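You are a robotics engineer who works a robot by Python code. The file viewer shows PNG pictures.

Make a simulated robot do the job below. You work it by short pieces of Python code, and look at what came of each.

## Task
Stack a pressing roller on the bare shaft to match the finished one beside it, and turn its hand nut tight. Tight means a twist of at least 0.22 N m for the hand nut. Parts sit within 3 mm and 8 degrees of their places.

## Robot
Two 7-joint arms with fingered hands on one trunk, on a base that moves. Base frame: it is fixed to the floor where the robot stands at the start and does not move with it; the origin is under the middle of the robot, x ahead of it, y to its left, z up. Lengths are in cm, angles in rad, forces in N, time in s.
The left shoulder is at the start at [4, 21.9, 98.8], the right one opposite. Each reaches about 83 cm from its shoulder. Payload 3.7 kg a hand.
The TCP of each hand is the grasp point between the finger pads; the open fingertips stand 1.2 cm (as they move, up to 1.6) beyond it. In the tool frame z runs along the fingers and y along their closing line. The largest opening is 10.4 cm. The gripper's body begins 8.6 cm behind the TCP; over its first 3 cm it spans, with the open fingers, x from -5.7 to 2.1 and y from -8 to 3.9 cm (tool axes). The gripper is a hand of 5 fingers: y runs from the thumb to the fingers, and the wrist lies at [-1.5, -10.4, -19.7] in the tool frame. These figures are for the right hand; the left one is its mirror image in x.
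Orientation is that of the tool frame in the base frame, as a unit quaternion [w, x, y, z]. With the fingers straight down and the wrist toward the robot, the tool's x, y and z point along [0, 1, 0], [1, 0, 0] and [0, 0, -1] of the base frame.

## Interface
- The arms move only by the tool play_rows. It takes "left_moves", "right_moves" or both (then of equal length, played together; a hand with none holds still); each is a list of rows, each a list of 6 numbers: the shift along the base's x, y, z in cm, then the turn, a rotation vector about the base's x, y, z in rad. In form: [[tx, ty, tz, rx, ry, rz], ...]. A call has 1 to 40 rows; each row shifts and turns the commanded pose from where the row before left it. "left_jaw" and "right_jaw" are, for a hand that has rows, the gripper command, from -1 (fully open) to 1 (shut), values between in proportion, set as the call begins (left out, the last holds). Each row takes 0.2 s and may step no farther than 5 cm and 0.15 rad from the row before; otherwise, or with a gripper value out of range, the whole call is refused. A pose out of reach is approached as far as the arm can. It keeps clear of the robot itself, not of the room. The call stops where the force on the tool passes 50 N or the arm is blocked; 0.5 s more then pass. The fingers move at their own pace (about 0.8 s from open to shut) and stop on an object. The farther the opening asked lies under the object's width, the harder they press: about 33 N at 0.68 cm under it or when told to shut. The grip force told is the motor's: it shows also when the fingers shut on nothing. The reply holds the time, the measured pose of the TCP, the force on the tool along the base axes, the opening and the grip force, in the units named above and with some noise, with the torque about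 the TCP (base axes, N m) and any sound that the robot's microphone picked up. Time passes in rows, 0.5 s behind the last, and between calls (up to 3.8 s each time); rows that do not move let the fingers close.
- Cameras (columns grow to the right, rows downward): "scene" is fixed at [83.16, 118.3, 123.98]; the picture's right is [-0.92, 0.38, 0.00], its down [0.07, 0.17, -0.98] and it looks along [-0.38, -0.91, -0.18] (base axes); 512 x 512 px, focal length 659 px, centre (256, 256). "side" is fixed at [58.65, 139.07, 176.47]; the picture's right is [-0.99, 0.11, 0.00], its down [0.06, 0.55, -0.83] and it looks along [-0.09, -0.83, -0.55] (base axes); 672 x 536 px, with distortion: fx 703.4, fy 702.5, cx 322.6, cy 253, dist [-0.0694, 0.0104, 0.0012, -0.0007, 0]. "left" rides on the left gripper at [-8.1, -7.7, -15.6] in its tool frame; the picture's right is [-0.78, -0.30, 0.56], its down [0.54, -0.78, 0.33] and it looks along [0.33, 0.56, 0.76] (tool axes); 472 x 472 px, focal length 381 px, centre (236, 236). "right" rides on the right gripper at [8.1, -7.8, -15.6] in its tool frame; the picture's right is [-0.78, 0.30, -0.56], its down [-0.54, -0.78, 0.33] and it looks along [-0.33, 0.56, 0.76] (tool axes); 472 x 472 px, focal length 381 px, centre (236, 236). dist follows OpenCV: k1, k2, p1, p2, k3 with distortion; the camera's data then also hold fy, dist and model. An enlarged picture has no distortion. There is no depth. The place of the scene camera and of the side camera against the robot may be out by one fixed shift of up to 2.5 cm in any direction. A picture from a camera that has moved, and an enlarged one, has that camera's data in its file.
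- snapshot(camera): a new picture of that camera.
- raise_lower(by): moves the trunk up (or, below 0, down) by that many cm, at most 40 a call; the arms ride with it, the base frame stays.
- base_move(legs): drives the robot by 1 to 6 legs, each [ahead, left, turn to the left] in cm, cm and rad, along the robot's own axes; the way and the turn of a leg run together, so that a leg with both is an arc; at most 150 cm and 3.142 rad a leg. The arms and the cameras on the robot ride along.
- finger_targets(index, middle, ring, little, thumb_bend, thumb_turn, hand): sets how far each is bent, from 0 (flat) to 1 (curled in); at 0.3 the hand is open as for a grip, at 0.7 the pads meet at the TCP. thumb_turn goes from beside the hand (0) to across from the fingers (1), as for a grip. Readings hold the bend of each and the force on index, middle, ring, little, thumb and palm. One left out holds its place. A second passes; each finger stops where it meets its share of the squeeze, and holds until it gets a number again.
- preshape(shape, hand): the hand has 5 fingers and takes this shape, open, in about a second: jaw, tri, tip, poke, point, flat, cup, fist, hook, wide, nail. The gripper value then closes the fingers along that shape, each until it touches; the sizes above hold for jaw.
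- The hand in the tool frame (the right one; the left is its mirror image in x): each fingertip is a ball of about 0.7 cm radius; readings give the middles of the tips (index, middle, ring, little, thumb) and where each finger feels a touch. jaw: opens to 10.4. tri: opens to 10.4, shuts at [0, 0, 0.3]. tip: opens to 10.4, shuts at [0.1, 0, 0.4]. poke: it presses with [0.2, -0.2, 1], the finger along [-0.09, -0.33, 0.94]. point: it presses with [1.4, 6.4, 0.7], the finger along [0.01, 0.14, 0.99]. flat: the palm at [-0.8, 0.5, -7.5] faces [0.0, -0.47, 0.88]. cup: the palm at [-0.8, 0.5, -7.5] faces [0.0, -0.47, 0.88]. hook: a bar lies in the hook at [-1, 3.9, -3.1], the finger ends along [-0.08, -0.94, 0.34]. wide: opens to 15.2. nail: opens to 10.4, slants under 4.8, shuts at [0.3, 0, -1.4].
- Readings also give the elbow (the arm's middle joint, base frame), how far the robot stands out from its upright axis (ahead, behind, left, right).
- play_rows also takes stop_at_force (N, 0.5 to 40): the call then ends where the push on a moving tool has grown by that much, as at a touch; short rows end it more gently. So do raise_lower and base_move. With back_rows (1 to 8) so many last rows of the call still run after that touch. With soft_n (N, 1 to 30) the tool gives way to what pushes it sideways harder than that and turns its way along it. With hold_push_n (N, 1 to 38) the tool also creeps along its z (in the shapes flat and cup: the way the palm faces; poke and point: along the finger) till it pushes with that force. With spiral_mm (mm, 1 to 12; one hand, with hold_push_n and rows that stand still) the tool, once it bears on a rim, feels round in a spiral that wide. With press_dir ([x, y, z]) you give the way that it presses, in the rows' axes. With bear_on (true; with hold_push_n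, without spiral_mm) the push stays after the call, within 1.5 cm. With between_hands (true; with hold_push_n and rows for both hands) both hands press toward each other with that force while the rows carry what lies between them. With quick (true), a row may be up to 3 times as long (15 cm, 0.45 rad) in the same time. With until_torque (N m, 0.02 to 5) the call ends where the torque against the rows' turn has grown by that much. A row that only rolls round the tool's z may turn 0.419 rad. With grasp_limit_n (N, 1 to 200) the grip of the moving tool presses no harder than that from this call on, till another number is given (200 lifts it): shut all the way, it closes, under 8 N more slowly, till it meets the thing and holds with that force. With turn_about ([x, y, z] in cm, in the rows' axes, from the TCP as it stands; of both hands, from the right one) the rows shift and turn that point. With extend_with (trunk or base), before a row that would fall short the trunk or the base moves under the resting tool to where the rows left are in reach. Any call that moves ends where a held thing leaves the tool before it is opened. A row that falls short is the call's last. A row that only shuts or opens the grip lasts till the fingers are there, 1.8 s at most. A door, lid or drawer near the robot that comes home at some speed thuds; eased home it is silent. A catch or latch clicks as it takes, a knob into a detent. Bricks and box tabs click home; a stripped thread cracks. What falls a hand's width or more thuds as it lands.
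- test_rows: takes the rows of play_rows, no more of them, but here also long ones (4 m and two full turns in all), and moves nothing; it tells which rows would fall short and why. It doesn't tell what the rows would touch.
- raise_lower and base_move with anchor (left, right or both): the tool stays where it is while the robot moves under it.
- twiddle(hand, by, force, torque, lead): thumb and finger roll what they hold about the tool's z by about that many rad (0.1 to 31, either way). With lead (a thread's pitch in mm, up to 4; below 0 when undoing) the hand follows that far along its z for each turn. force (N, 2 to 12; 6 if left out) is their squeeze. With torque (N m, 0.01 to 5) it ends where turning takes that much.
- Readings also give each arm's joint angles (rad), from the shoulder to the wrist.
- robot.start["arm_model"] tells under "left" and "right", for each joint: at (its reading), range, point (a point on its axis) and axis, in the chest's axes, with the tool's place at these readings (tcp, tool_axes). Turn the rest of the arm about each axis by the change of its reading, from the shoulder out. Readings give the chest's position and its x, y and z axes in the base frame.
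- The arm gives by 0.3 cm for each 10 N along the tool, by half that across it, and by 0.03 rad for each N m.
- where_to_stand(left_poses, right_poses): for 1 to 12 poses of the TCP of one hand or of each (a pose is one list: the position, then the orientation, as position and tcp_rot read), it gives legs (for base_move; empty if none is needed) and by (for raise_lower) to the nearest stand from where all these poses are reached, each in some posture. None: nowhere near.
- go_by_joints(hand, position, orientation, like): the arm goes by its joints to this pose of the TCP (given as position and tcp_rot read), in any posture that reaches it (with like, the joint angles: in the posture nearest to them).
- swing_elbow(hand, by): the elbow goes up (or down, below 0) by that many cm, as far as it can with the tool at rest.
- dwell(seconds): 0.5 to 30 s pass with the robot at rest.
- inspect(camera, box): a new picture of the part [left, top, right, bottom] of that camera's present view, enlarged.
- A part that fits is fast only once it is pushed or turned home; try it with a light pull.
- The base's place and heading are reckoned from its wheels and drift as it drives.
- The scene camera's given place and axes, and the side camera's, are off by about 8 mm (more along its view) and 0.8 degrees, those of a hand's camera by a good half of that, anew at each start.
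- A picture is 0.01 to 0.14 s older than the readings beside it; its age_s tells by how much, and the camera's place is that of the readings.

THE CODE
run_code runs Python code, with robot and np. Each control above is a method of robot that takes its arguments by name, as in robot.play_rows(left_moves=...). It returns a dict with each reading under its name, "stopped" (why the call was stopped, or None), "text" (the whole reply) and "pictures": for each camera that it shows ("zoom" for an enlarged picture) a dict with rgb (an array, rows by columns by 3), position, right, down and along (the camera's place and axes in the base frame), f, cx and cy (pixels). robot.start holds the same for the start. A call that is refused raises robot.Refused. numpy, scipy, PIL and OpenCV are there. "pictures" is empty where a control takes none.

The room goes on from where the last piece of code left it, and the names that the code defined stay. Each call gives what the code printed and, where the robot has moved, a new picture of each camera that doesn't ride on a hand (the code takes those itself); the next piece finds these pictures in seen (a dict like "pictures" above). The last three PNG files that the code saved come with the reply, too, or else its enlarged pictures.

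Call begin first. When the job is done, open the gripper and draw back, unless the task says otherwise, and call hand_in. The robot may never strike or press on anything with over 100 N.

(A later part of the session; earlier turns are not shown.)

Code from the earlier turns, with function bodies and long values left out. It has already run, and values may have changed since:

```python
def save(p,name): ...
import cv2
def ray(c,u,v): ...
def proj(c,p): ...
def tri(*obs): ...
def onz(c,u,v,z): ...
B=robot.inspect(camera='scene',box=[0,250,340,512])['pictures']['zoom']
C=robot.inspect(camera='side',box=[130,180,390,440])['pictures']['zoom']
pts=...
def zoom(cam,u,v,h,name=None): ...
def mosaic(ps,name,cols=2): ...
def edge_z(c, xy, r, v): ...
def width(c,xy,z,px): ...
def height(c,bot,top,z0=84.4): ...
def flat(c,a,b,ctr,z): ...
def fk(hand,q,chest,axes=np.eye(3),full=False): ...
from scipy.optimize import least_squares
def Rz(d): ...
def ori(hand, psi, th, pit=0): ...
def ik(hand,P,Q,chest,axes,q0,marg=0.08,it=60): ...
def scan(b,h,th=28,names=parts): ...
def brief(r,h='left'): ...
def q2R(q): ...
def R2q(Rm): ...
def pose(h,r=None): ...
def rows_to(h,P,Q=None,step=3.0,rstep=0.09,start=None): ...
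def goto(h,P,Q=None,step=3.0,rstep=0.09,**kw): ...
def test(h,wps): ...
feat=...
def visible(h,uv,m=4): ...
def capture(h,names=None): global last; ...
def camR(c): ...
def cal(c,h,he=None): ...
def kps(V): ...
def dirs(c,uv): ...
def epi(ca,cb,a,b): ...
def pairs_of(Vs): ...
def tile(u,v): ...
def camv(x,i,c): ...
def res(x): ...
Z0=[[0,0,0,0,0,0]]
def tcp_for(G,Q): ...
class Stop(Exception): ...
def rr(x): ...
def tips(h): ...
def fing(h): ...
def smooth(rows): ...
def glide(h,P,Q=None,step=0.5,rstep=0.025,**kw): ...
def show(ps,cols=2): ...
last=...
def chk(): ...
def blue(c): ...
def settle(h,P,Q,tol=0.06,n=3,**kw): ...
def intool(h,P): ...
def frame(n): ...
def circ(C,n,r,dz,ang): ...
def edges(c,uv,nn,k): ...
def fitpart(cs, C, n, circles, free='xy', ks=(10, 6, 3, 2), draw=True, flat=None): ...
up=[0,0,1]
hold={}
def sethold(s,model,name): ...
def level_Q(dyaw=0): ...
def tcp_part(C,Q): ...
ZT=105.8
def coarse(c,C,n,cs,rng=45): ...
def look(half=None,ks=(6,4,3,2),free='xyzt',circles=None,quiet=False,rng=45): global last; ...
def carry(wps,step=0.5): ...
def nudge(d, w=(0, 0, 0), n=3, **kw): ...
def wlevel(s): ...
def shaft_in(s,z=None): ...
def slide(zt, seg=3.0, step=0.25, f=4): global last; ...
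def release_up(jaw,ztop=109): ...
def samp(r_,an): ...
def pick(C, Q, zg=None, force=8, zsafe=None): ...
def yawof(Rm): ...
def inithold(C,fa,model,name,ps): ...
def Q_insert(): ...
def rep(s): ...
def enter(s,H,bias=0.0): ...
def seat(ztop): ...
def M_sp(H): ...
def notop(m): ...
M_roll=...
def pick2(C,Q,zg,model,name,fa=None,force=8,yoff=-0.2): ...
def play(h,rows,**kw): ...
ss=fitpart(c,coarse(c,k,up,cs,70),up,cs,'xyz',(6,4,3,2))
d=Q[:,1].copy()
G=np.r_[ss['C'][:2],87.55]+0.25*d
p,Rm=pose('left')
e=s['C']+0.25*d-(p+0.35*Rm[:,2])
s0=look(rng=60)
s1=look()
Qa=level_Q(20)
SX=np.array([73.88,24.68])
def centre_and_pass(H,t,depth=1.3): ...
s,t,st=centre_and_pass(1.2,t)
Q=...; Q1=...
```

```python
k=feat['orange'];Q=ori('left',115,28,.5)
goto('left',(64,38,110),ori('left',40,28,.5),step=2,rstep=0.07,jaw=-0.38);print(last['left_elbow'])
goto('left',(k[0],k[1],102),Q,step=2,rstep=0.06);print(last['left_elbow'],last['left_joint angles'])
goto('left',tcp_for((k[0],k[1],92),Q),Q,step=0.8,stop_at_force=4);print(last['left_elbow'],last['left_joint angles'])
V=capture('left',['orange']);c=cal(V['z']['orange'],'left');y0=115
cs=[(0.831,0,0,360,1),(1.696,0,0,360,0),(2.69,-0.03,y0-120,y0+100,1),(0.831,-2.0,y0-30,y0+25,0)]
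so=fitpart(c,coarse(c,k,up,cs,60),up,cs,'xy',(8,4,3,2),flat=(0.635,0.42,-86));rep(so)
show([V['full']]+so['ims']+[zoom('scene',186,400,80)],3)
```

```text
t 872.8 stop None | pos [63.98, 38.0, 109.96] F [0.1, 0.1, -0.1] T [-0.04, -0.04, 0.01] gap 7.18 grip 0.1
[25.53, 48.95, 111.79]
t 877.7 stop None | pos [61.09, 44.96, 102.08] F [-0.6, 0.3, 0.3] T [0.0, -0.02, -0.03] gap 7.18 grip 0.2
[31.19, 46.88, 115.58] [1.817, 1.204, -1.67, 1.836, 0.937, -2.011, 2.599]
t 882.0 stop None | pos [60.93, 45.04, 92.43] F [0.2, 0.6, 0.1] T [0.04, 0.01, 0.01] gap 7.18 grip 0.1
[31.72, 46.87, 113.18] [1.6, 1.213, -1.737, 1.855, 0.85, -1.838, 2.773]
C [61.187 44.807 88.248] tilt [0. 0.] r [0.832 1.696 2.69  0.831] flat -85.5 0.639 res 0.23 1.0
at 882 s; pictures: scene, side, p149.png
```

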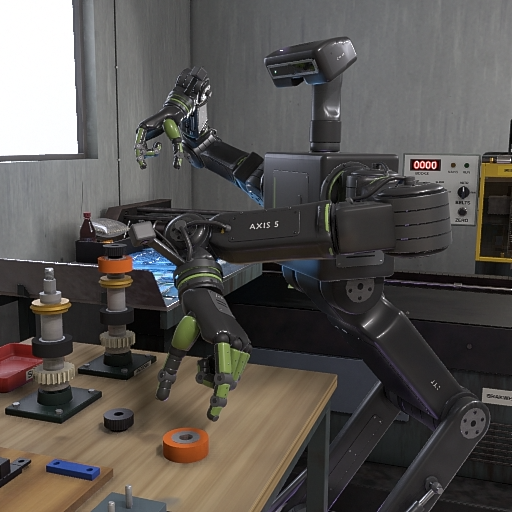

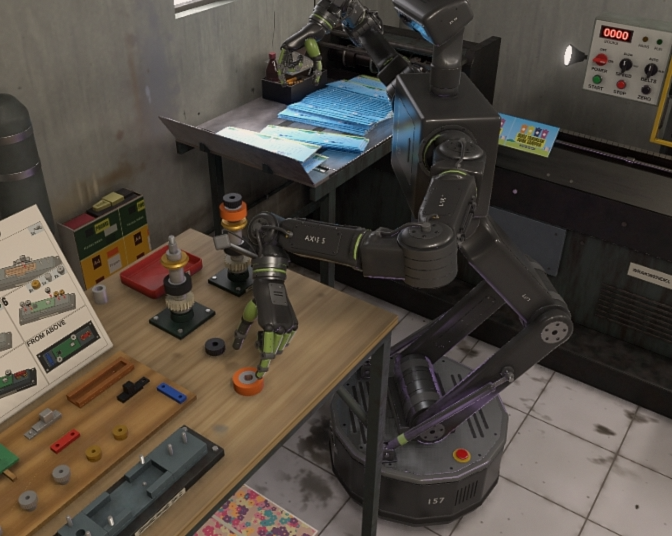

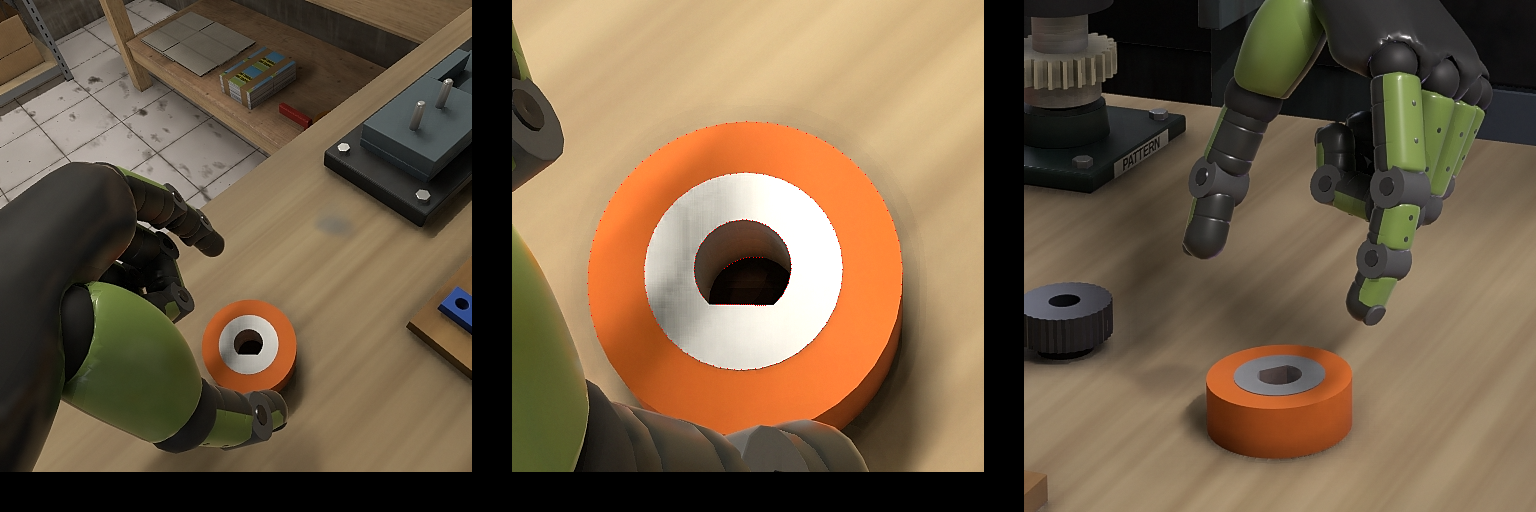

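```python
d=Q[:,1].copy();d[2]=0
pick(so['C']+0.1*d,Q,zg=87.35,force=10)
inithold(so['C'],so['fa'],M_roll,'orange',pose('left'))
s0=look(rng=50)
play('left',[[0,0,0.15,0,0,0]]*12);fing('left')
s=look()
show(s0['ims']+s['ims']+[zoom('scene',186,425,35)],3)
```

```text
t 886.2 stop None | pos [61.06, 44.88, 87.47] F [-0.3, 0.2, 0.5] T [-0.02, -0.01, 0.01] gap 7.18 grip 0.1
t 890.6 stop None | pos [60.99, 44.98, 87.71] F [-0.3, 0.2, 0.6] T [0.01, -0.01, -0.01] gap 4.7 grip 10.3
  fingers [9.8, 0.0, 0.1, 0.0, 9.9, 0.0] tips [-0.19, 2.85, 0.39] [-0.03, -3.44, 0.25] z [87.483 87.47 ] touch [[0.02, 2.4, 0.4], None, None, None, [-0.19, -2.89, 0.32]]
C [61.254 44.656 88.275] tilt [ 0.092 -0.315] r [0.831 1.696 2.687 2.687] flat -84.9 0.633 res 0.24 0.99
    moved in hand [-0.014 -0.178 -0.024] True
t 893.9 stop None | pos [60.98, 44.95, 89.42] F [0.5, 0.2, -0.7] T [0.03, 0.0, 0.02] gap 4.7 grip 9.0
  fingers [9.8, 0.0, 0.1, 0.0, 9.8, 0.0] tips [-0.19, 2.85, 0.39] [-0.03, -3.44, 0.25] z [89.193 89.18 ] touch [[0.03, 2.48, 0.32], None, None, None, [-0.15, -2.88, 0.38]]
C [61.297 44.583 89.898] tilt [-0.378 -0.209] r [0.831 1.696 2.687 2.687] flat -83.7 0.637 res 0.24 1.0
    moved in hand [ 0.011 -0.04   0.081] True
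at 894 s; pictures: scene, side, p150.png
```

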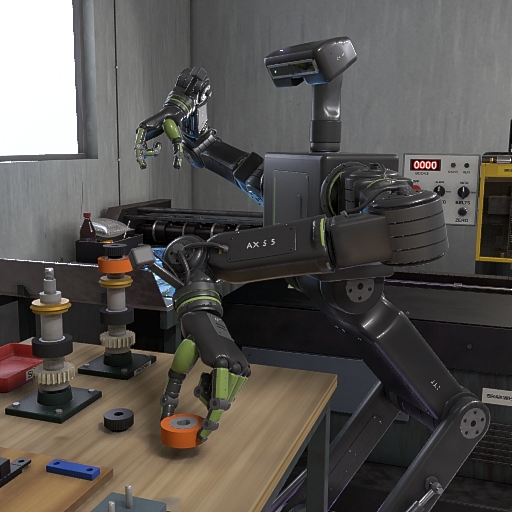

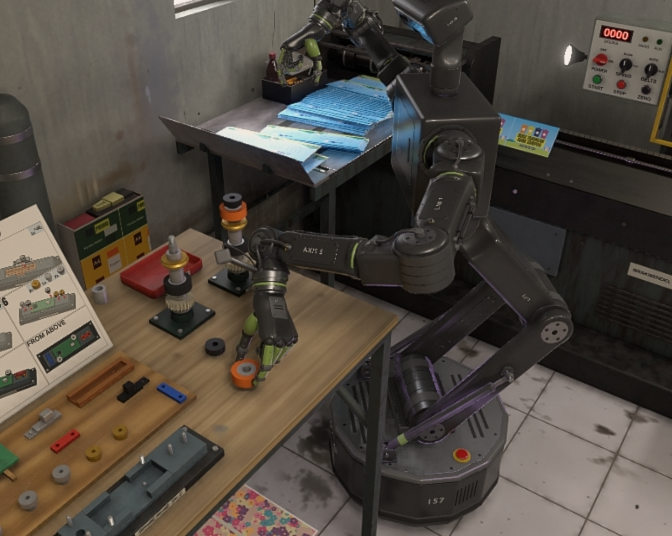

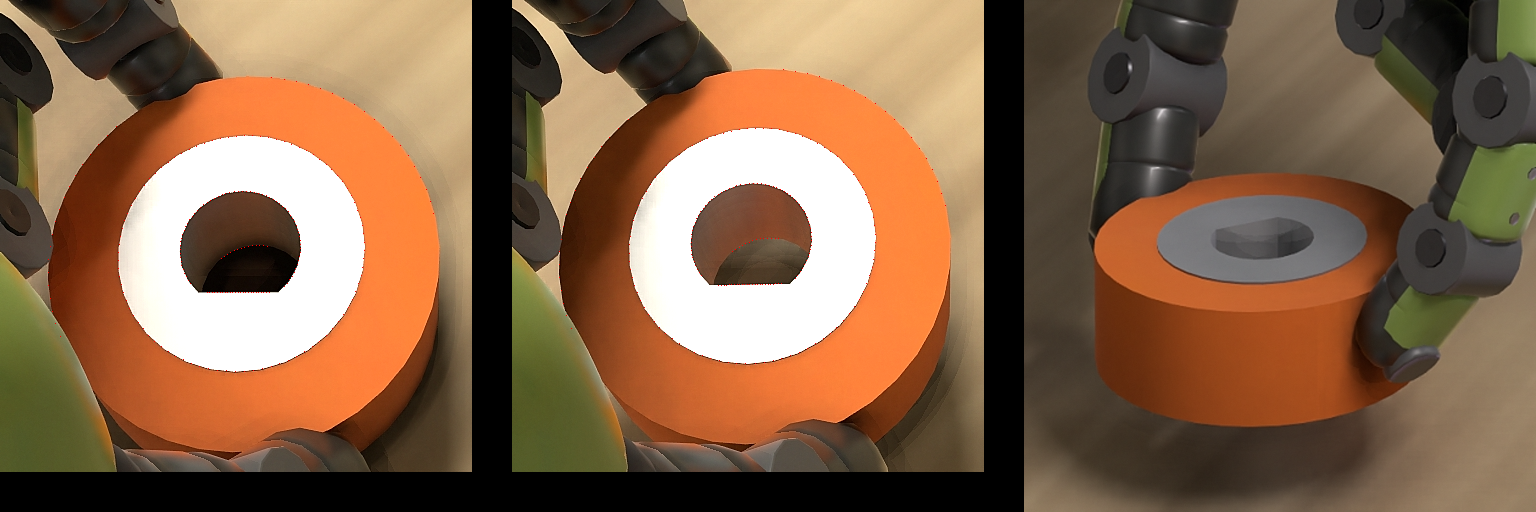

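```python
Q1=Q_insert();print('yaw',yawof(Q1));Qa=level_Q(-45);Qb=level_Q(-95)
s=carry([((59,41,92),Qa),((58,35,93),Qb),((61,31,100),Q1),((66,27.5,109.3),Q1),((*SX,109.3),Q1)])
SX=np.array([73.94,24.68])
s=enter(s,2.0,0.05)
t=shaft_in(s)
show(t['ims']+[zoom('left',*proj(cal(robot.snapshot(camera='left')['pictures']['left'],'left'),s['C']),30),zoom('scene',50,270,28)],3)
```

```text
yaw -22.449150378557956
t 902.5 stop None | pos [59.05, 41.44, 91.72] F [-0.2, -0.1, -1.3] T [0.01, -0.02, -0.02] gap 4.7 grip 10.1
C [59.133 41.005 92.183] tilt [ 0.369 -0.231] r [0.831 1.696 2.687 2.687] flat -129.9 0.642 res 0.23 1.0
    moved in hand [-0.068  0.083  0.056] True
t 911.2 stop None | pos [58.39, 35.35, 92.43] F [0.5, -1.0, -0.1] T [0.01, 0.03, -0.02] gap 4.69 grip 9.8
C [57.927 35.034 92.988] tilt [-0.217 -0.776] r [0.831 1.696 2.687 2.687] flat -179.6 0.641 res 0.24 1.0
    moved in hand [ 0.024 -0.17  -0.115] True
t 918.8 stop None | pos [61.82, 30.96, 99.41] F [0.3, -0.8, -1.2] T [-0.01, 0.01, 0.01] gap 4.69 grip 9.6
C [61.308 30.841 99.775] tilt [-0.966 -1.068] r [0.831 1.696 2.687 2.687] flat 137.8 0.643 res 0.23 1.0
    moved in hand [-0.004  0.13  -0.017] True
t 925.5 stop None | pos [66.32, 27.51, 108.78] F [-0.6, 0.9, -0.1] T [0.0, 0.01, -0.01] gap 4.69 grip 10.2
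C [ 65.71   27.441 109.197] tilt [-0.847 -1.1  ] r [0.831 1.696 2.687 2.687] flat 138.2 0.642 res 0.23 0.99
    moved in hand [-0.058 -0.11   0.218] True
t 930.7 stop None | pos [74.36, 24.83, 108.8] F [0.6, 0.1, -0.9] T [0.02, 0.01, -0.03] gap 4.69 grip 10.1
C [ 73.875  24.833 109.347] tilt [-0.114 -0.883] r [0.831 1.696 2.687 2.687] flat 138.6 0.641 res 0.23 0.99
    moved in hand [ 0.096  0.066 -0.143] True
t 932.8 stop None | pos [74.38, 24.64, 107.75] F [-0.3, 0.1, -0.5] T [-0.02, 0.0, 0.04] gap 4.69 grip 9.6
C [ 73.853  24.568 108.196] tilt [0.059 0.326] r [0.831 1.696 2.687 2.687] flat 138.5 0.64 res 0.24 1.0
    moved in hand [-0.075  0.002  0.099] True
t 934.6 stop None | pos [74.43, 24.86, 107.71] F [0.7, 0.4, -0.4] T [0.05, 0.01, 0.01] gap 4.69 grip 10.0
t 937.9 stop None | pos [74.5, 24.78, 106.15] F [0.0, -0.1, -0.6] T [-0.02, -0.01, 0.0] gap 4.69 grip 10.4
C [ 73.917  24.754 106.65 ] tilt [0.12  0.218] r [0.831 1.696 2.687 2.687] flat 138.5 0.639 res 0.24 1.0
    moved in hand [-0.038 -0.06  -0.046] True
shaft [ 74.223  24.503 105.8  ] res 0.57 offset [ 0.306 -0.251]
at 938 s; pictures: scene, side, p151.png
```

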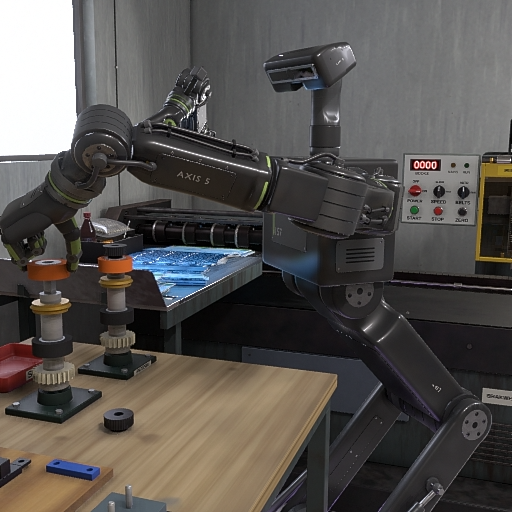

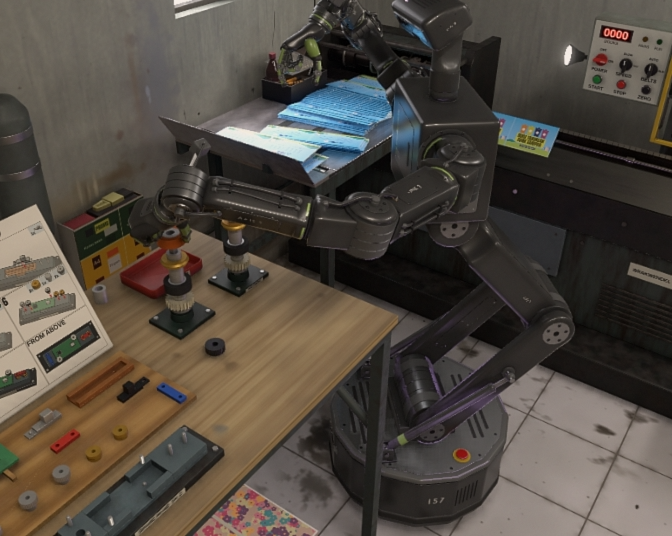

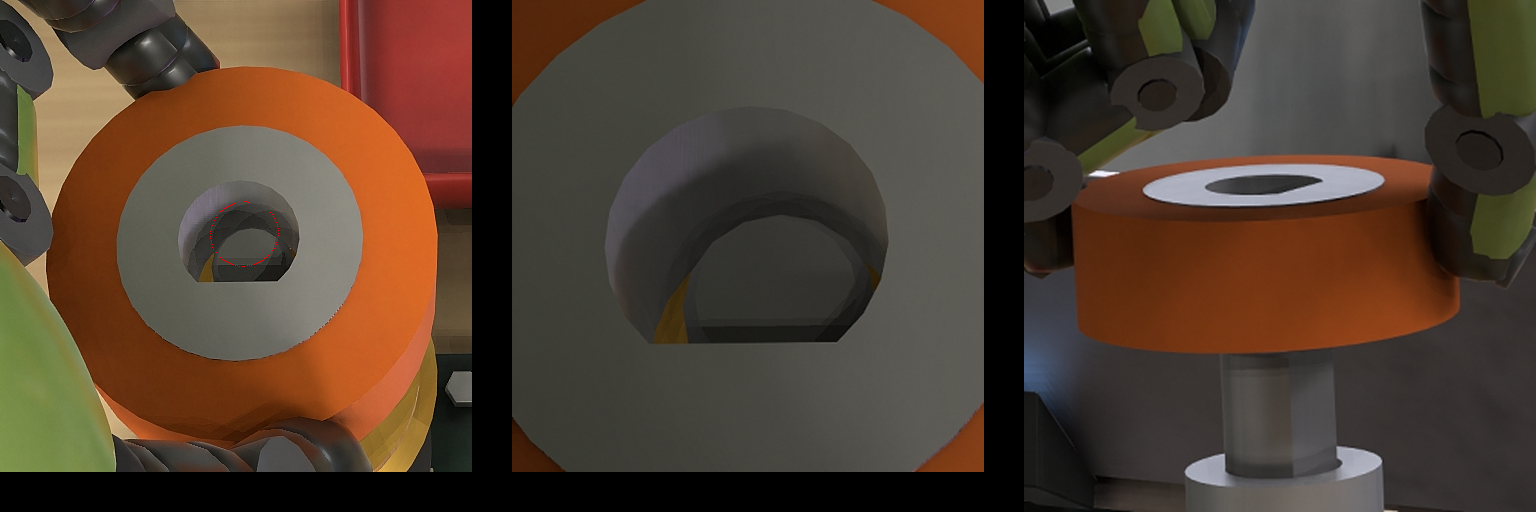

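```python
def rel_big(s):
    f=cal(robot.snapshot(camera='left')['pictures']['left'],'left');c=cal(zoom('left',*proj(f,s['C']),30),'left');y0=yawof(pose('left')[1])
    cs=[(0.831,0,0,360,0)]
    b_=fitpart(c,coarse(c,s['C'],s['n'],cs,30),s['n'],cs,'xy',(5,3,2),flat=(0.638,0.42,s['fa']))
    return c,b_,y0
c,b_,y0=rel_big(s);uv=proj(c,b_['C']);print(uv)
t=fitpart(c,onz(c,uv[0]+26,uv[1]+54,ZT),up,[(0.49,0,y0-110,y0+90,0)],'xy',(5,3,2));print(t['C'],t['res'],t['C'][:2]-b_['C'][:2])
t['off']=t['C'][:2]-b_['C'][:2]
show(b_['ims']+t['ims'])
```

```text
[233.883 237.497]
[ 73.856  24.689 105.8  ] 0.5756742144363327 [-0.061 -0.065]
at 938 s; pictures: p152.png
```

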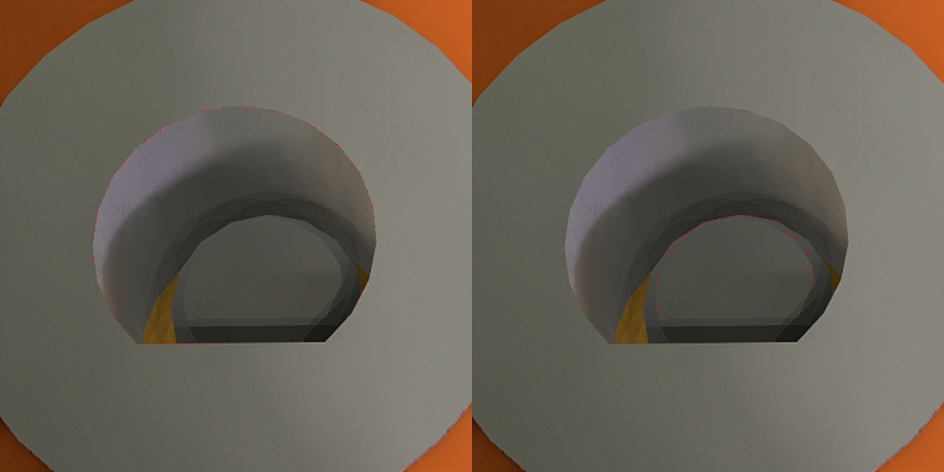

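```python
nudge([-0.075,-0.06,0],n=3)
play('left',[[0,0,-0.06,0,0,0]]*22,stop_at_force=2,ok=True);fing('left')
st=last['stopped'];z_a=zoom('scene',50,275,28);ok=False
if not st:
    ok=seat(102.35+2.0);print(ok)
    if ok:release_up(-0.38,110)
show([z_a,zoom('scene',85,300,60),zoom('side',176,260,30)],3)
```

```text
t 939.3 stop None | pos [74.48, 24.76, 106.2] F [0.0, -0.2, -1.6] T [-0.01, 0.01, -0.02] gap 4.69 grip 10.1
t 943.9 stop None | pos [74.42, 24.83, 104.85] F [-0.8, -1.0, -0.8] T [-0.03, -0.02, 0.0] gap 4.69 grip 9.6
  fingers [9.6, 0.1, 0.1, 0.0, 9.6, 0.0] tips [0.02, 2.78, 0.44] [0.04, -3.45, 0.29] z [104.483 104.544] touch [[-0.07, 2.26, 0.26], None, None, None, [0.04, -2.9, 0.3]]
t 945.5 stop None | pos [74.41, 24.75, 104.68] F [0.4, -0.1, -1.5] T [-0.03, 0.0, 0.02] gap 4.69 grip 10.0
   elbow [40.25, 41.03, 114.61] [9.7, 0.1, 0.1, 0.1, 9.6, 0.0]
t 948.6 stop stopped in row 13 (left hand): the force on the tool changed by as much as was asked; the commanded pose now lies on the row's line, as far along as the tool got | pos [74.34, 24.79, 103.89] F [1.0, -0.4, 1.6] T [-0.01, 0.02, -0.01] gap 4.69 grip 10.3
  fingers [10.0, 0.0, 0.0, 0.0, 9.7, 0.0] tips [0.02, 2.78, 0.44] [0.04, -3.45, 0.29] z [103.523 103.584] touch [[-0.07, 2.29, 0.32], None, None, None, [-0.09, -2.93, 0.25]]
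part top z 104.4 expected 104.35
True
t 950.6 stop None | pos [74.32, 24.79, 103.87] F [0.2, 0.6, -0.4] T [-0.01, -0.01, 0.01] gap 7.0 grip 0.1
  fingers [0.1, 0.0, 0.0, 0.0, 0.0, 0.0] tips [0.04, 4.3, 0.44] [-0.05, -4.45, 0.31] z [103.508 103.58 ] touch None
t 952.3 stop None | pos [74.45, 24.87, 105.33] F [-0.3, 0.8, 1.0] T [0.01, -0.01, 0.01] gap 7.0 grip 0.1
t 955.3 stop None | pos [74.31, 24.75, 110.11] F [-0.7, -0.8, 0.4] T [0.0, -0.04, 0.02] gap 7.0 grip 0.1
at 955 s; pictures: scene, side, p153.png
```

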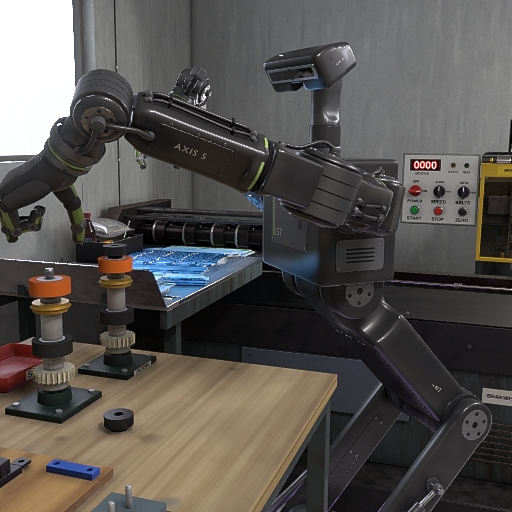

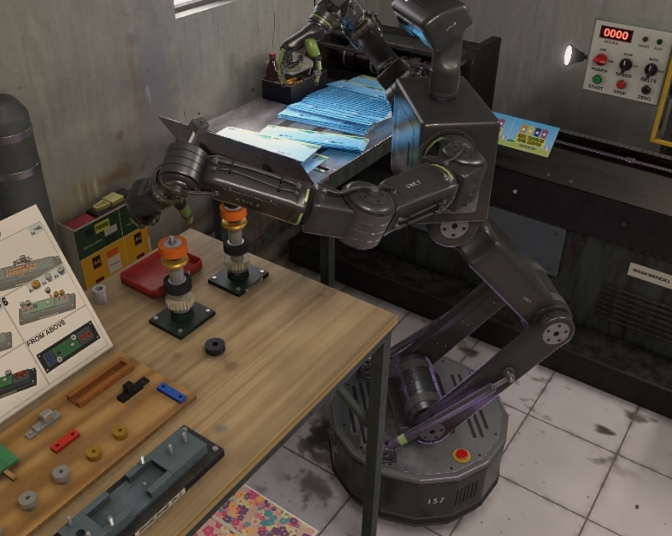

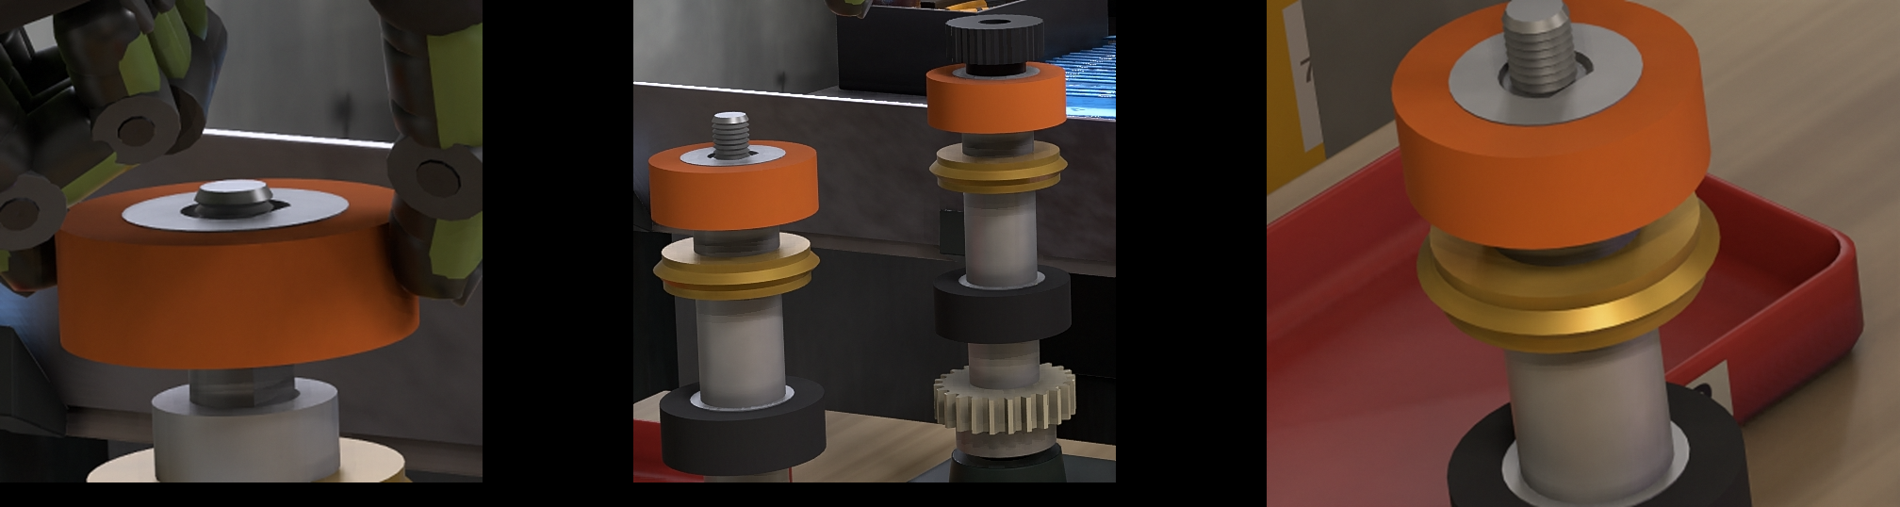

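```python
k=feat['nut'];Q=ori('left',0,0,0.5)
test('left',[((67,36,111),Q),(tcp_for((k[0],k[1],87.5),Q),Q),((67,35,110),Q),((73.9,24.8,110),ori('left',80,0)),((73.9,24.8,107),ori('left',80,0)),((73.9,24.8,107),ori('left',0,0)),((73.9,24.8,107),ori('left',-70,0))])
goto('left',(67,36,111),Q,step=1.5,rstep=0.06,jaw=-0.05);print(last['left_elbow'],last['left_joint angles'])
goto('left',tcp_for((k[0],k[1],91),Q),Q,step=0.8,stop_at_force=4);print(last['left_elbow'],last['left_joint angles'])
V=capture('left',['nut'])
show([V['full'],V['z']['nut'],zoom('scene',118,400,50)],3)
```

```text
every row is in reach
left fingertips at the last pose, as now bent (base frame): [[75.5, 20.8, 106.5], [74.6, 25.4, 111.7], [76.1, 26.3, 112.4], [77.1, 26.9, 113.1], [72.5, 29.0, 106.6]]
t 958.0 stop None | pos [67.26, 35.94, 110.94] F [0.2, 0.3, 0.8] T [0.01, 0.01, 0.06] gap 5.39 grip 0.0
[31.36, 46.11, 118.64] [2.012, 1.173, -1.566, 1.541, 1.491, -1.379, 0.38]
t 966.2 stop None | pos [67.04, 35.19, 91.45] F [-0.8, -0.5, -0.1] T [0.03, 0.01, -0.01] gap 5.39 grip 0.0
[29.26, 47.76, 113.0] [1.625, 1.285, -1.693, 1.738, 1.225, -0.929, 0.583]
at 967 s; pictures: scene, side, p154.png
```

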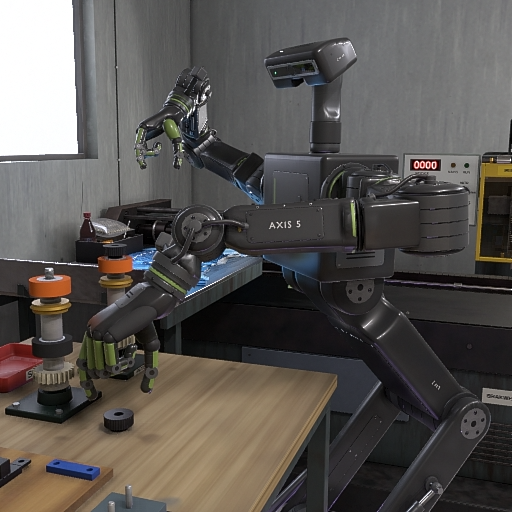

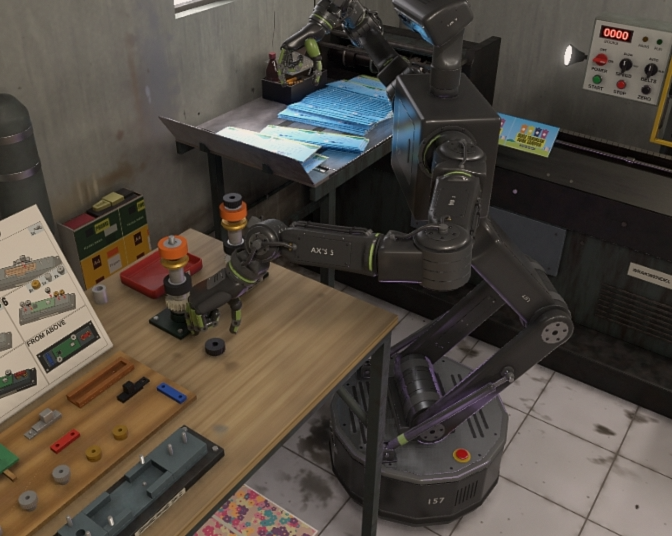

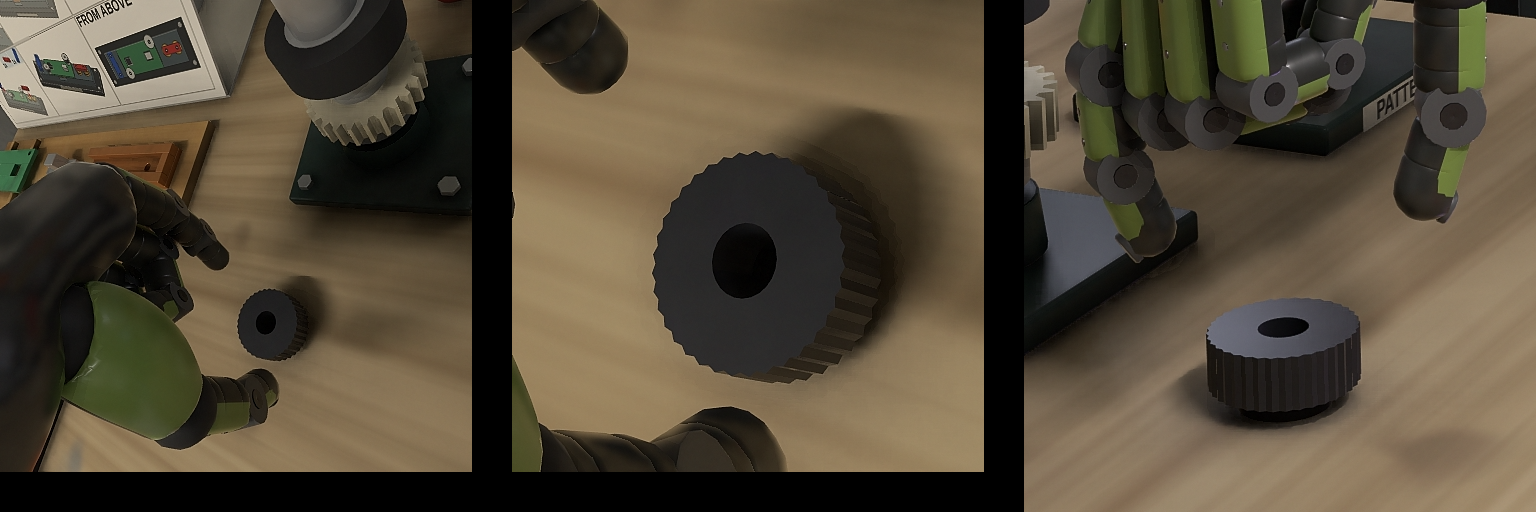

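```python
c=cal(V['z']['nut'],'left');cs=[(0.63,0,0,360,1),(1.86,0,-30,130,1)]
sn=fitpart(c,onz(c,744-512,260,88.25),up,cs,'xy',(6,4,3,3));rep(sn)
M_nut={'half':55,'c':[(sn['r'][0],0,0,360),(sn['r'][1],0,25,130)]}
d=Q[:,1].copy();d[2]=0;G=np.r_[sn['C'][:2],87.55]+0.2*d
glide('left',tcp_for(G,Q),Q,step=0.4,stop_at_force=3);settle('left',tcp_for(G,Q),Q)
inithold(sn['C'],None,M_nut,'nut',pose('left'));s=look(free='xy',rng=50,ks=(6,4,3,3))
p,Rm=pose('left');e=s['C']+0.2*d-(p+0.35*Rm[:,2]);e[2]=0;print(e)
if s['res']<1 and 0.08<np.linalg.norm(e)<0.5:play('left',[list(e/2)+[0,0,0]]*2+Z0)
play('left',Z0*6,jaw=1,grasp_limit_n=8);fing('left')
inithold(s['C'],None,M_nut,'nut',pose('left'))
s0=look(free='xy',rng=50,ks=(6,4,3,3))
play('left',[[0,0,0.15,0,0,0]]*12);fing('left')
s1=look(free='xy',ks=(6,4,3,3));print(hold['C'])
show(s0['ims']+s1['ims']+[zoom('scene',118,405,28)],3)
```

```text
C [67.061 35.308 88.25 ] tilt [0. 0.] r [0.636 1.865] flat 0 0 res 0.25 0.89
t 969.5 stop None | pos [67.27, 35.41, 87.82] F [-0.5, 0.1, 0.0] T [0.01, 0.0, -0.01] gap 5.39 grip 0.0
C [67.119 35.211 88.22 ] tilt [-0.001  0.   ] r [0.636 1.865] flat 0 0 res 0.26 0.87
    moved in hand [-0.107  0.087  0.002] True
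[ 0.026 -0.106  0.   ]
t 972.3 stop None | pos [67.33, 35.28, 87.96] F [0.3, 0.4, -0.2] T [-0.01, 0.01, -0.03] gap 5.39 grip 0.0
t 974.7 stop None | pos [67.36, 35.15, 87.96] F [0.1, 0.7, 0.0] T [0.0, 0.0, 0.0] gap 3.09 grip 7.9
  fingers [8.1, 0.0, 0.0, 0.0, 7.5, 0.0] tips [0.02, 2.21, 0.35] [-0.01, -2.43, 0.31] z [87.629 87.629] touch [[-0.12, 1.8, 0.36], None, None, None, [0.0, -1.95, 0.27]]
C [67.114 35.268 88.22 ] tilt [-0. -0.] r [0.636 1.865] flat 0 0 res 0.24 0.88
    moved in hand [ 0.057 -0.005 -0.001] True
t 978.0 stop None | pos [67.27, 35.2, 89.77] F [0.4, 0.3, -0.9] T [0.03, -0.06, 0.0] gap 3.2 grip 8.3
  fingers [7.7, 0.0, 0.0, 0.0, 7.7, 0.0] tips [0.02, 2.21, 0.35] [-0.13, -2.45, 0.33] z [89.439 89.42 ] touch [[-0.14, 1.83, 0.36], None, None, None, [0.0, -1.92, 0.34]]
C [67.076 35.247 89.99 ] tilt [0.001 0.   ] r [0.636 1.865] flat 0 0 res 0.49 0.87
    moved in hand [-0.08   0.042  0.001] False
[ 0.116 -0.244 -0.263]
at 979 s; pictures: scene, side, p155.png
```

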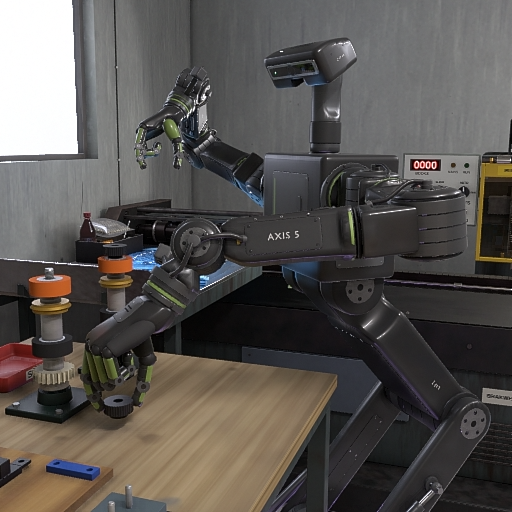

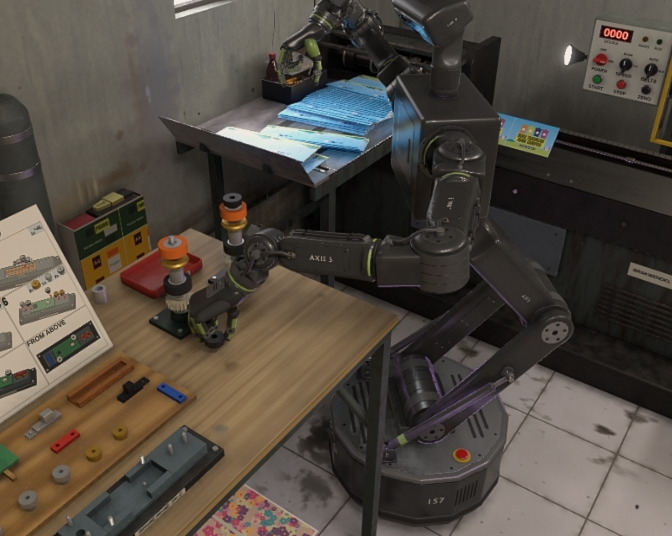

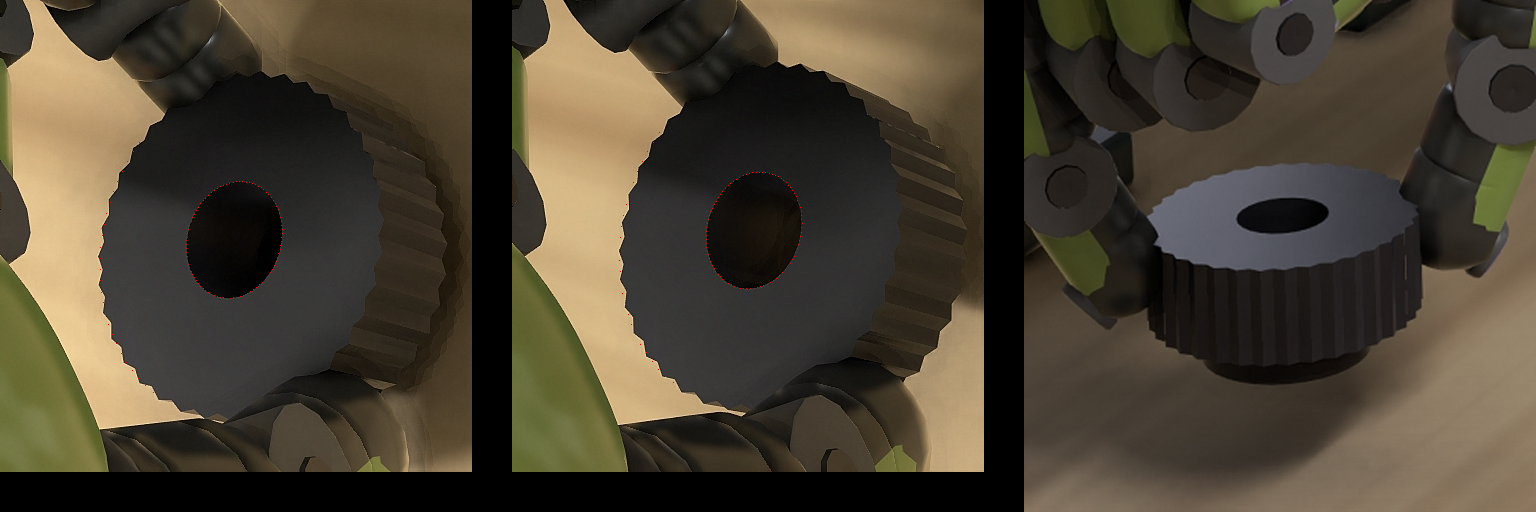

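```python
def carry_nut(wps):
    for C,Qq in wps:
        glide('left',tcp_part(C,Qq),Qq,step=0.5,rstep=0.03,stop_at_force=4)
        s=look(free='xy',ks=(6,4,3,3),circles=M_nut['c'][:1])
        if np.linalg.norm(s['moved'])>0.5 or s['res']>1:show(s['ims']);raise Stop('moved')
    return s
Qn=ori('left',70,0,0.5);SX=np.array([73.87,24.69])
s=carry_nut([((66.5,35,100),Q),((67,34,110),Q),((71,28,110),ori('left',35,0,.5)),((*SX,109.5),Qn),((*SX,108.3),Qn)])
print(last['left_joint angles'],last['left_elbow'])
zn=zoom('scene',50,266,30);zd=zoom('side',173,234,24)
show(s['ims']+[zn,zd],3)
```

```text
t 984.0 stop None | pos [66.66, 34.74, 99.67] F [0.5, 0.2, -0.5] T [0.01, 0.04, 0.03] gap 3.12 grip 8.3
C [66.685 34.927 99.953] tilt [ 0.323 -0.649] r [0.636] flat 0 0 res 0.27 0.96
    moved in hand [0.063 0.279 0.001] True
t 990.0 stop None | pos [67.19, 33.91, 109.93] F [0.2, 0.5, -0.6] T [-0.04, -0.01, -0.02] gap 3.18 grip 7.9
C [ 66.834  33.769 110.212] tilt [ 0.001 -0.486] r [0.636] flat 0 0 res 0.49 0.87
    moved in hand [-0.318 -0.349 -0.003] False
t 995.7 stop None | pos [71.15, 27.71, 109.59] F [1.4, 0.6, -1.2] T [0.03, -0.02, 0.0] gap 3.18 grip 7.8
C [ 70.702  27.728 109.873] tilt [ 0.31  -0.576] r [0.636] flat 0 0 res 0.25 0.99
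    moved in hand [ 0.087 -0.382 -0.003] True
t 1002.3 stop None | pos [74.35, 25.15, 109.22] F [1.1, 0.0, -1.3] T [0.02, 0.02, -0.01] gap 3.18 grip 8.4
C [ 74.151  24.947 109.483] tilt [ 0.637 -0.29 ] r [0.636] flat 0 0 res 0.25 0.94
    moved in hand [-0.146  0.091  0.   ] True
t 1004.4 stop None | pos [73.97, 24.83, 108.06] F [-0.2, 0.2, -0.7] T [0.05, 0.01, -0.01] gap 3.18 grip 7.6
C [ 73.906  24.659 108.302] tilt [ 0.204 -0.099] r [0.636] flat 0 0 res 0.25 0.96
    moved in hand [-0.112  0.063  0.001] True
[1.958, 0.529, -1.765, 1.21, 1.232, -1.862, 1.765] [44.79, 31.99, 123.43]
at 1005 s; pictures: scene, side, p156.png
```

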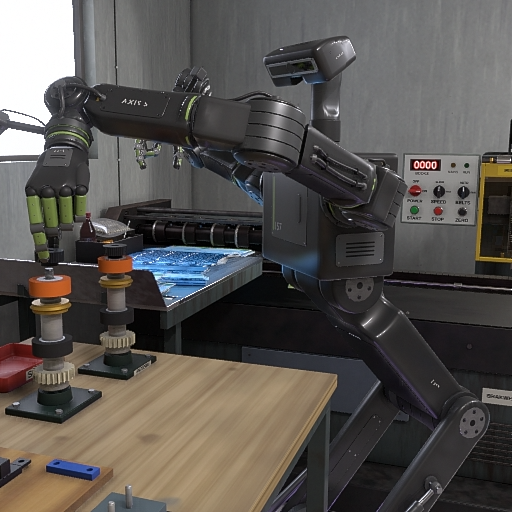

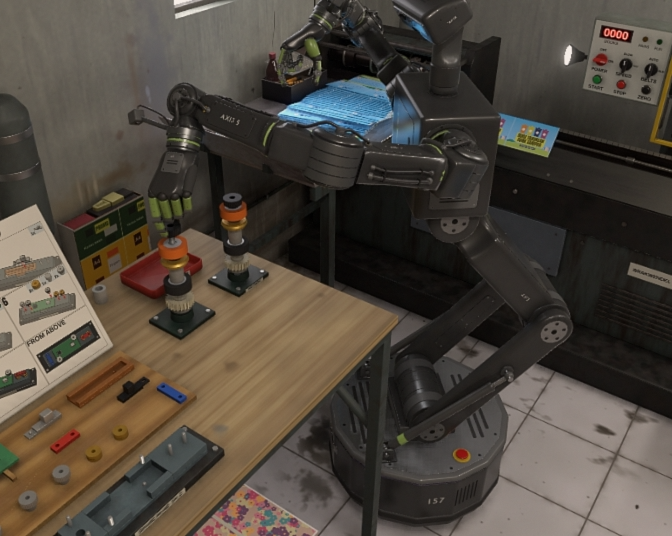

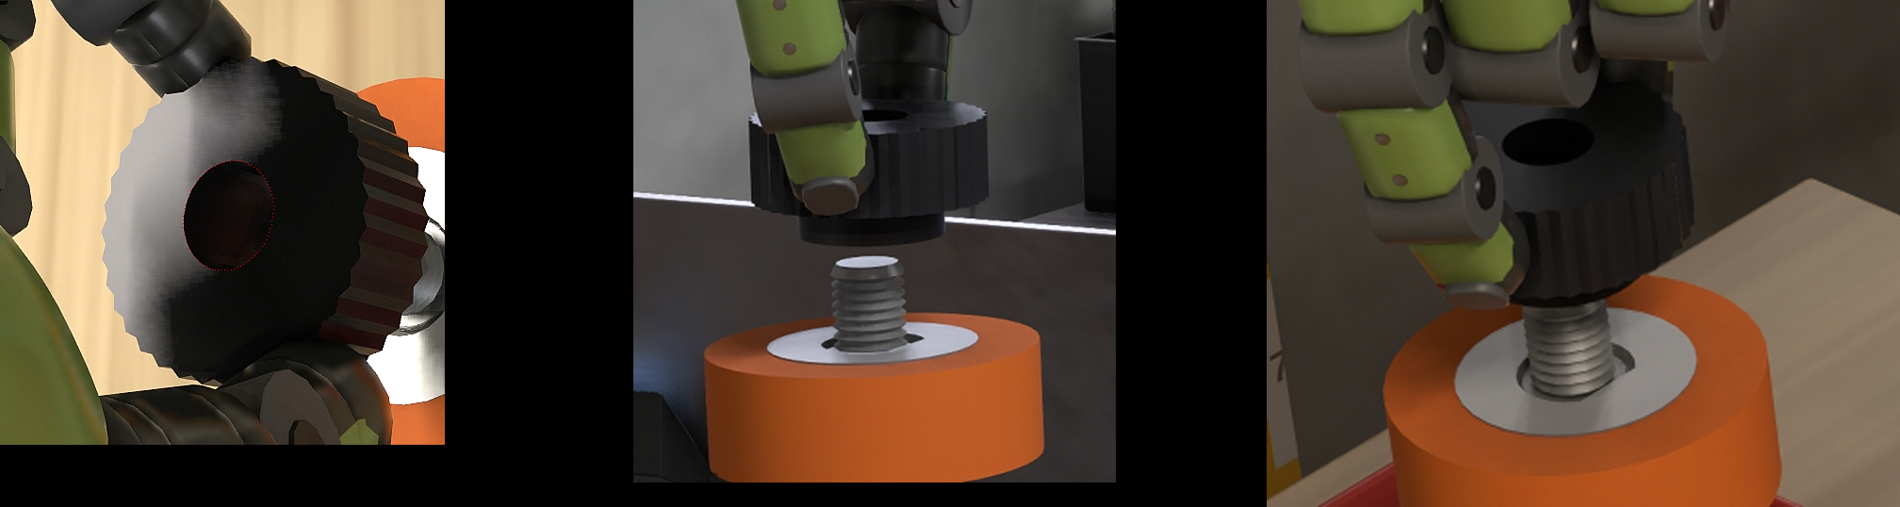

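```python
known={'shaft top':(73.88,24.69,105.8),'pat top':(62.55,12.05,106.4),'gear':(59.75,26.47,87.72),'brass':(48.35,21.2,87.42),'sp short':(39.33,28.05,87.42),'black':(50.93,40.03,88.25),'orange':(61.15,44.9,88.25),'nut':(67.12,35.28,88.25),'sp med':(75.25,36.75,88.45),'sp long':(64.95,53.7,90.22),'bearing':(70.09,0.01,87.42)}
FX={}
for nm,cz,j in(('scene',B,0),('side',C,1)):
    def rr(x):
        c_=cal(cz,'left',x);return np.r_[np.concatenate([proj(c_,known[k_])-pts[k_][j] for k_ in known]),x/[3,3,3,.02,.02,.02]]
    so_=least_squares(rr,np.zeros(6),loss='soft_l1');FX[nm]=so_.x;print(nm,so_.x,np.sqrt(np.mean(so_.fun[:-6]**2)))
def fixedcam(nm,z):return cal(z,'left',FX[nm])
def viewdir(c,P):
    d=c['position']-np.asarray(P);return np.degrees(np.arctan2(d[1],d[0]))
def nut_rel(Cn,draw=True):
    out=[];cams=[]
    for nm,z in(('scene',zoom('scene',50,266,30)),('side',zoom('side',173,234,24))):
        c_=fixedcam(nm,z);a=viewdir(c_,Cn)
        C0=np.r_[SX,104.38];cs=[(1.696,0,a-140,a+140,0),(2.69,-0.03,a-90,a+90,0)]
        h_=fitpart(c_,coarse(c_,C0,up,cs,20),up,cs,'xy',(4,3,2))
        # shift the camera so that the hub lies on the shaft's axis
        uv=proj(c_,h_['C']);o,d=ray(c_,*uv);e=(C0-o)-((C0-o)@d)*d;c_=dict(c_);c_['position']=c_['position']+e
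        cams.append((c_,a));out+=h_['ims'];print(nm,'shift',e,round(h_['res'],2),'shaft top at',proj(c_,np.r_[SX,ZT]))
    return cams,out
cams,out=nut_rel(s['C'])
def draw_nut(c,a,Cn,n):
    im=np.ascontiguousarray(np.clip(np.asarray(c['rgb']).astype(float)**0.6*9,0,255).astype(np.uint8))
    for r_,dz,a0_,a1_ in[(0.636,0,0,360),(1.87,0,0,360),(1.87,-1.4,a-90,a+90),(1.15,-2,a-90,a+90)]:
        for u,v in proj(c,circ(Cn,n,r_,dz,np.arange(a0_,a1_,6.))):cv2.circle(im,(int(u),int(v)),0,(255,0,0),2)
    for u,v in proj(c,circ(np.r_[SX,ZT],up,0.49,0,np.arange(0,360,12.))):cv2.circle(im,(int(u),int(v)),0,(0,160,0),2)
    return im
show([draw_nut(c_,a,np.r_[SX,s['C'][2]],up) for c_,a in cams])
```

```text
scene [ 0.023  0.328  2.745  0.01   0.006 -0.005] 0.6634008575581481
side [ 0.551  0.193  2.322 -0.001  0.003  0.002] 0.7914374022683093
scene shift [ 0.089  0.006 -0.069] 0.26 shaft top at [250.592 275.646]
side shift [ 0.039  0.011 -0.008] 0.22 shaft top at [315.53  303.723]
at 1005 s; pictures: p157.png
```

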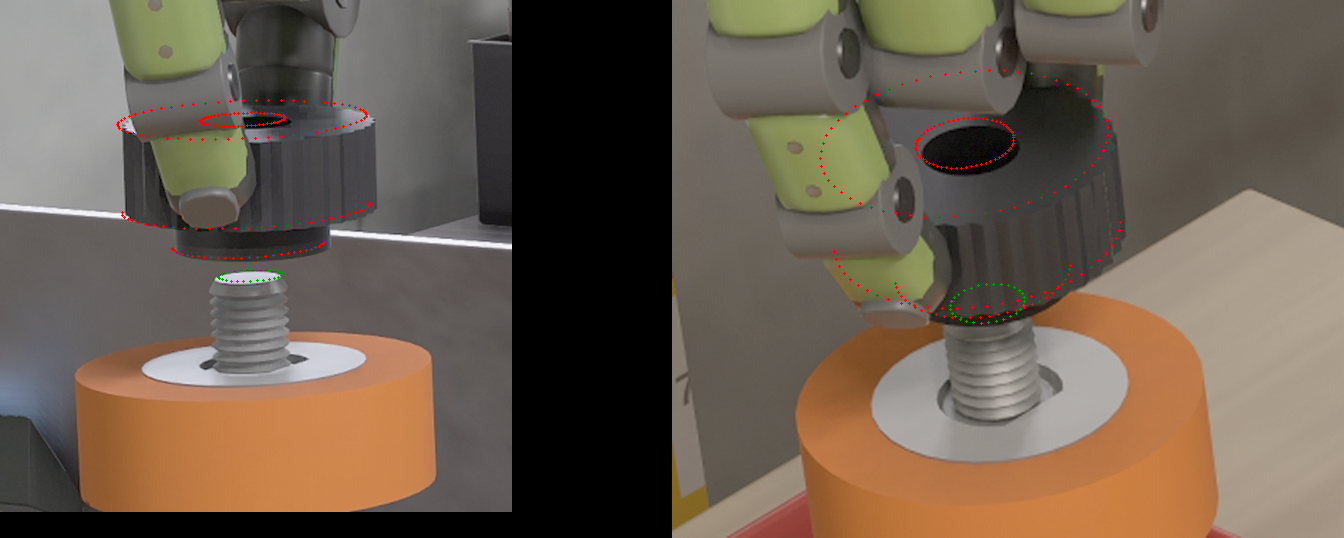

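```python
nudge([0.13,-0.03,0],[0,0.024,0],n=3)
cams,out=nut_rel(s['C']);A1=[draw_nut(c_,a,np.r_[SX,108.26],up) for c_,a in cams]
play('left',[[0,0,-0.05,0,0,0]]*24,stop_at_force=2,ok=True);fing('left')
p,Rm=pose('left');Cn=p+Rm@hold['C'];print('nut top',Cn)
cams,out=nut_rel(Cn)
show(A1+[draw_nut(c_,a,np.r_[SX,Cn[2]],up) for c_,a in cams])
```

```text
t 1005.9 stop None | pos [74.19, 24.9, 108.03] F [0.3, -0.5, -0.4] T [-0.02, -0.01, -0.01] gap 3.18 grip 7.8
scene shift [ 0.089  0.006 -0.069] 0.28 shaft top at [250.581 275.668]
side shift [ 0.039  0.011 -0.009] 0.22 shaft top at [315.529 303.685]
t 1009.2 stop stopped in row 14 (left hand): the force on the tool changed by as much as was asked; the commanded pose now lies on the row's line, as far along as the tool got | pos [74.23, 24.86, 107.49] F [0.6, -0.3, 0.3] T [-0.01, 0.0, 0.0] gap 3.18 grip 8.1
  fingers [7.8, 0.0, 0.1, 0.0, 7.6, 0.0] tips [0.02, 2.21, 0.35] [0.06, -2.47, 0.27] z [107.15 107.21] touch [[-0.1, 1.75, 0.39], None, None, None, [-0.02, -1.85, 0.23]]
nut top [ 74.161  24.678 107.753]
scene shift [ 0.088  0.006 -0.07 ] 0.26 shaft top at [250.496 275.639]
side shift [ 0.04   0.011 -0.008] 0.24 shaft top at [315.581 303.748]
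at 1009 s; pictures: scene, side, p158.png
```

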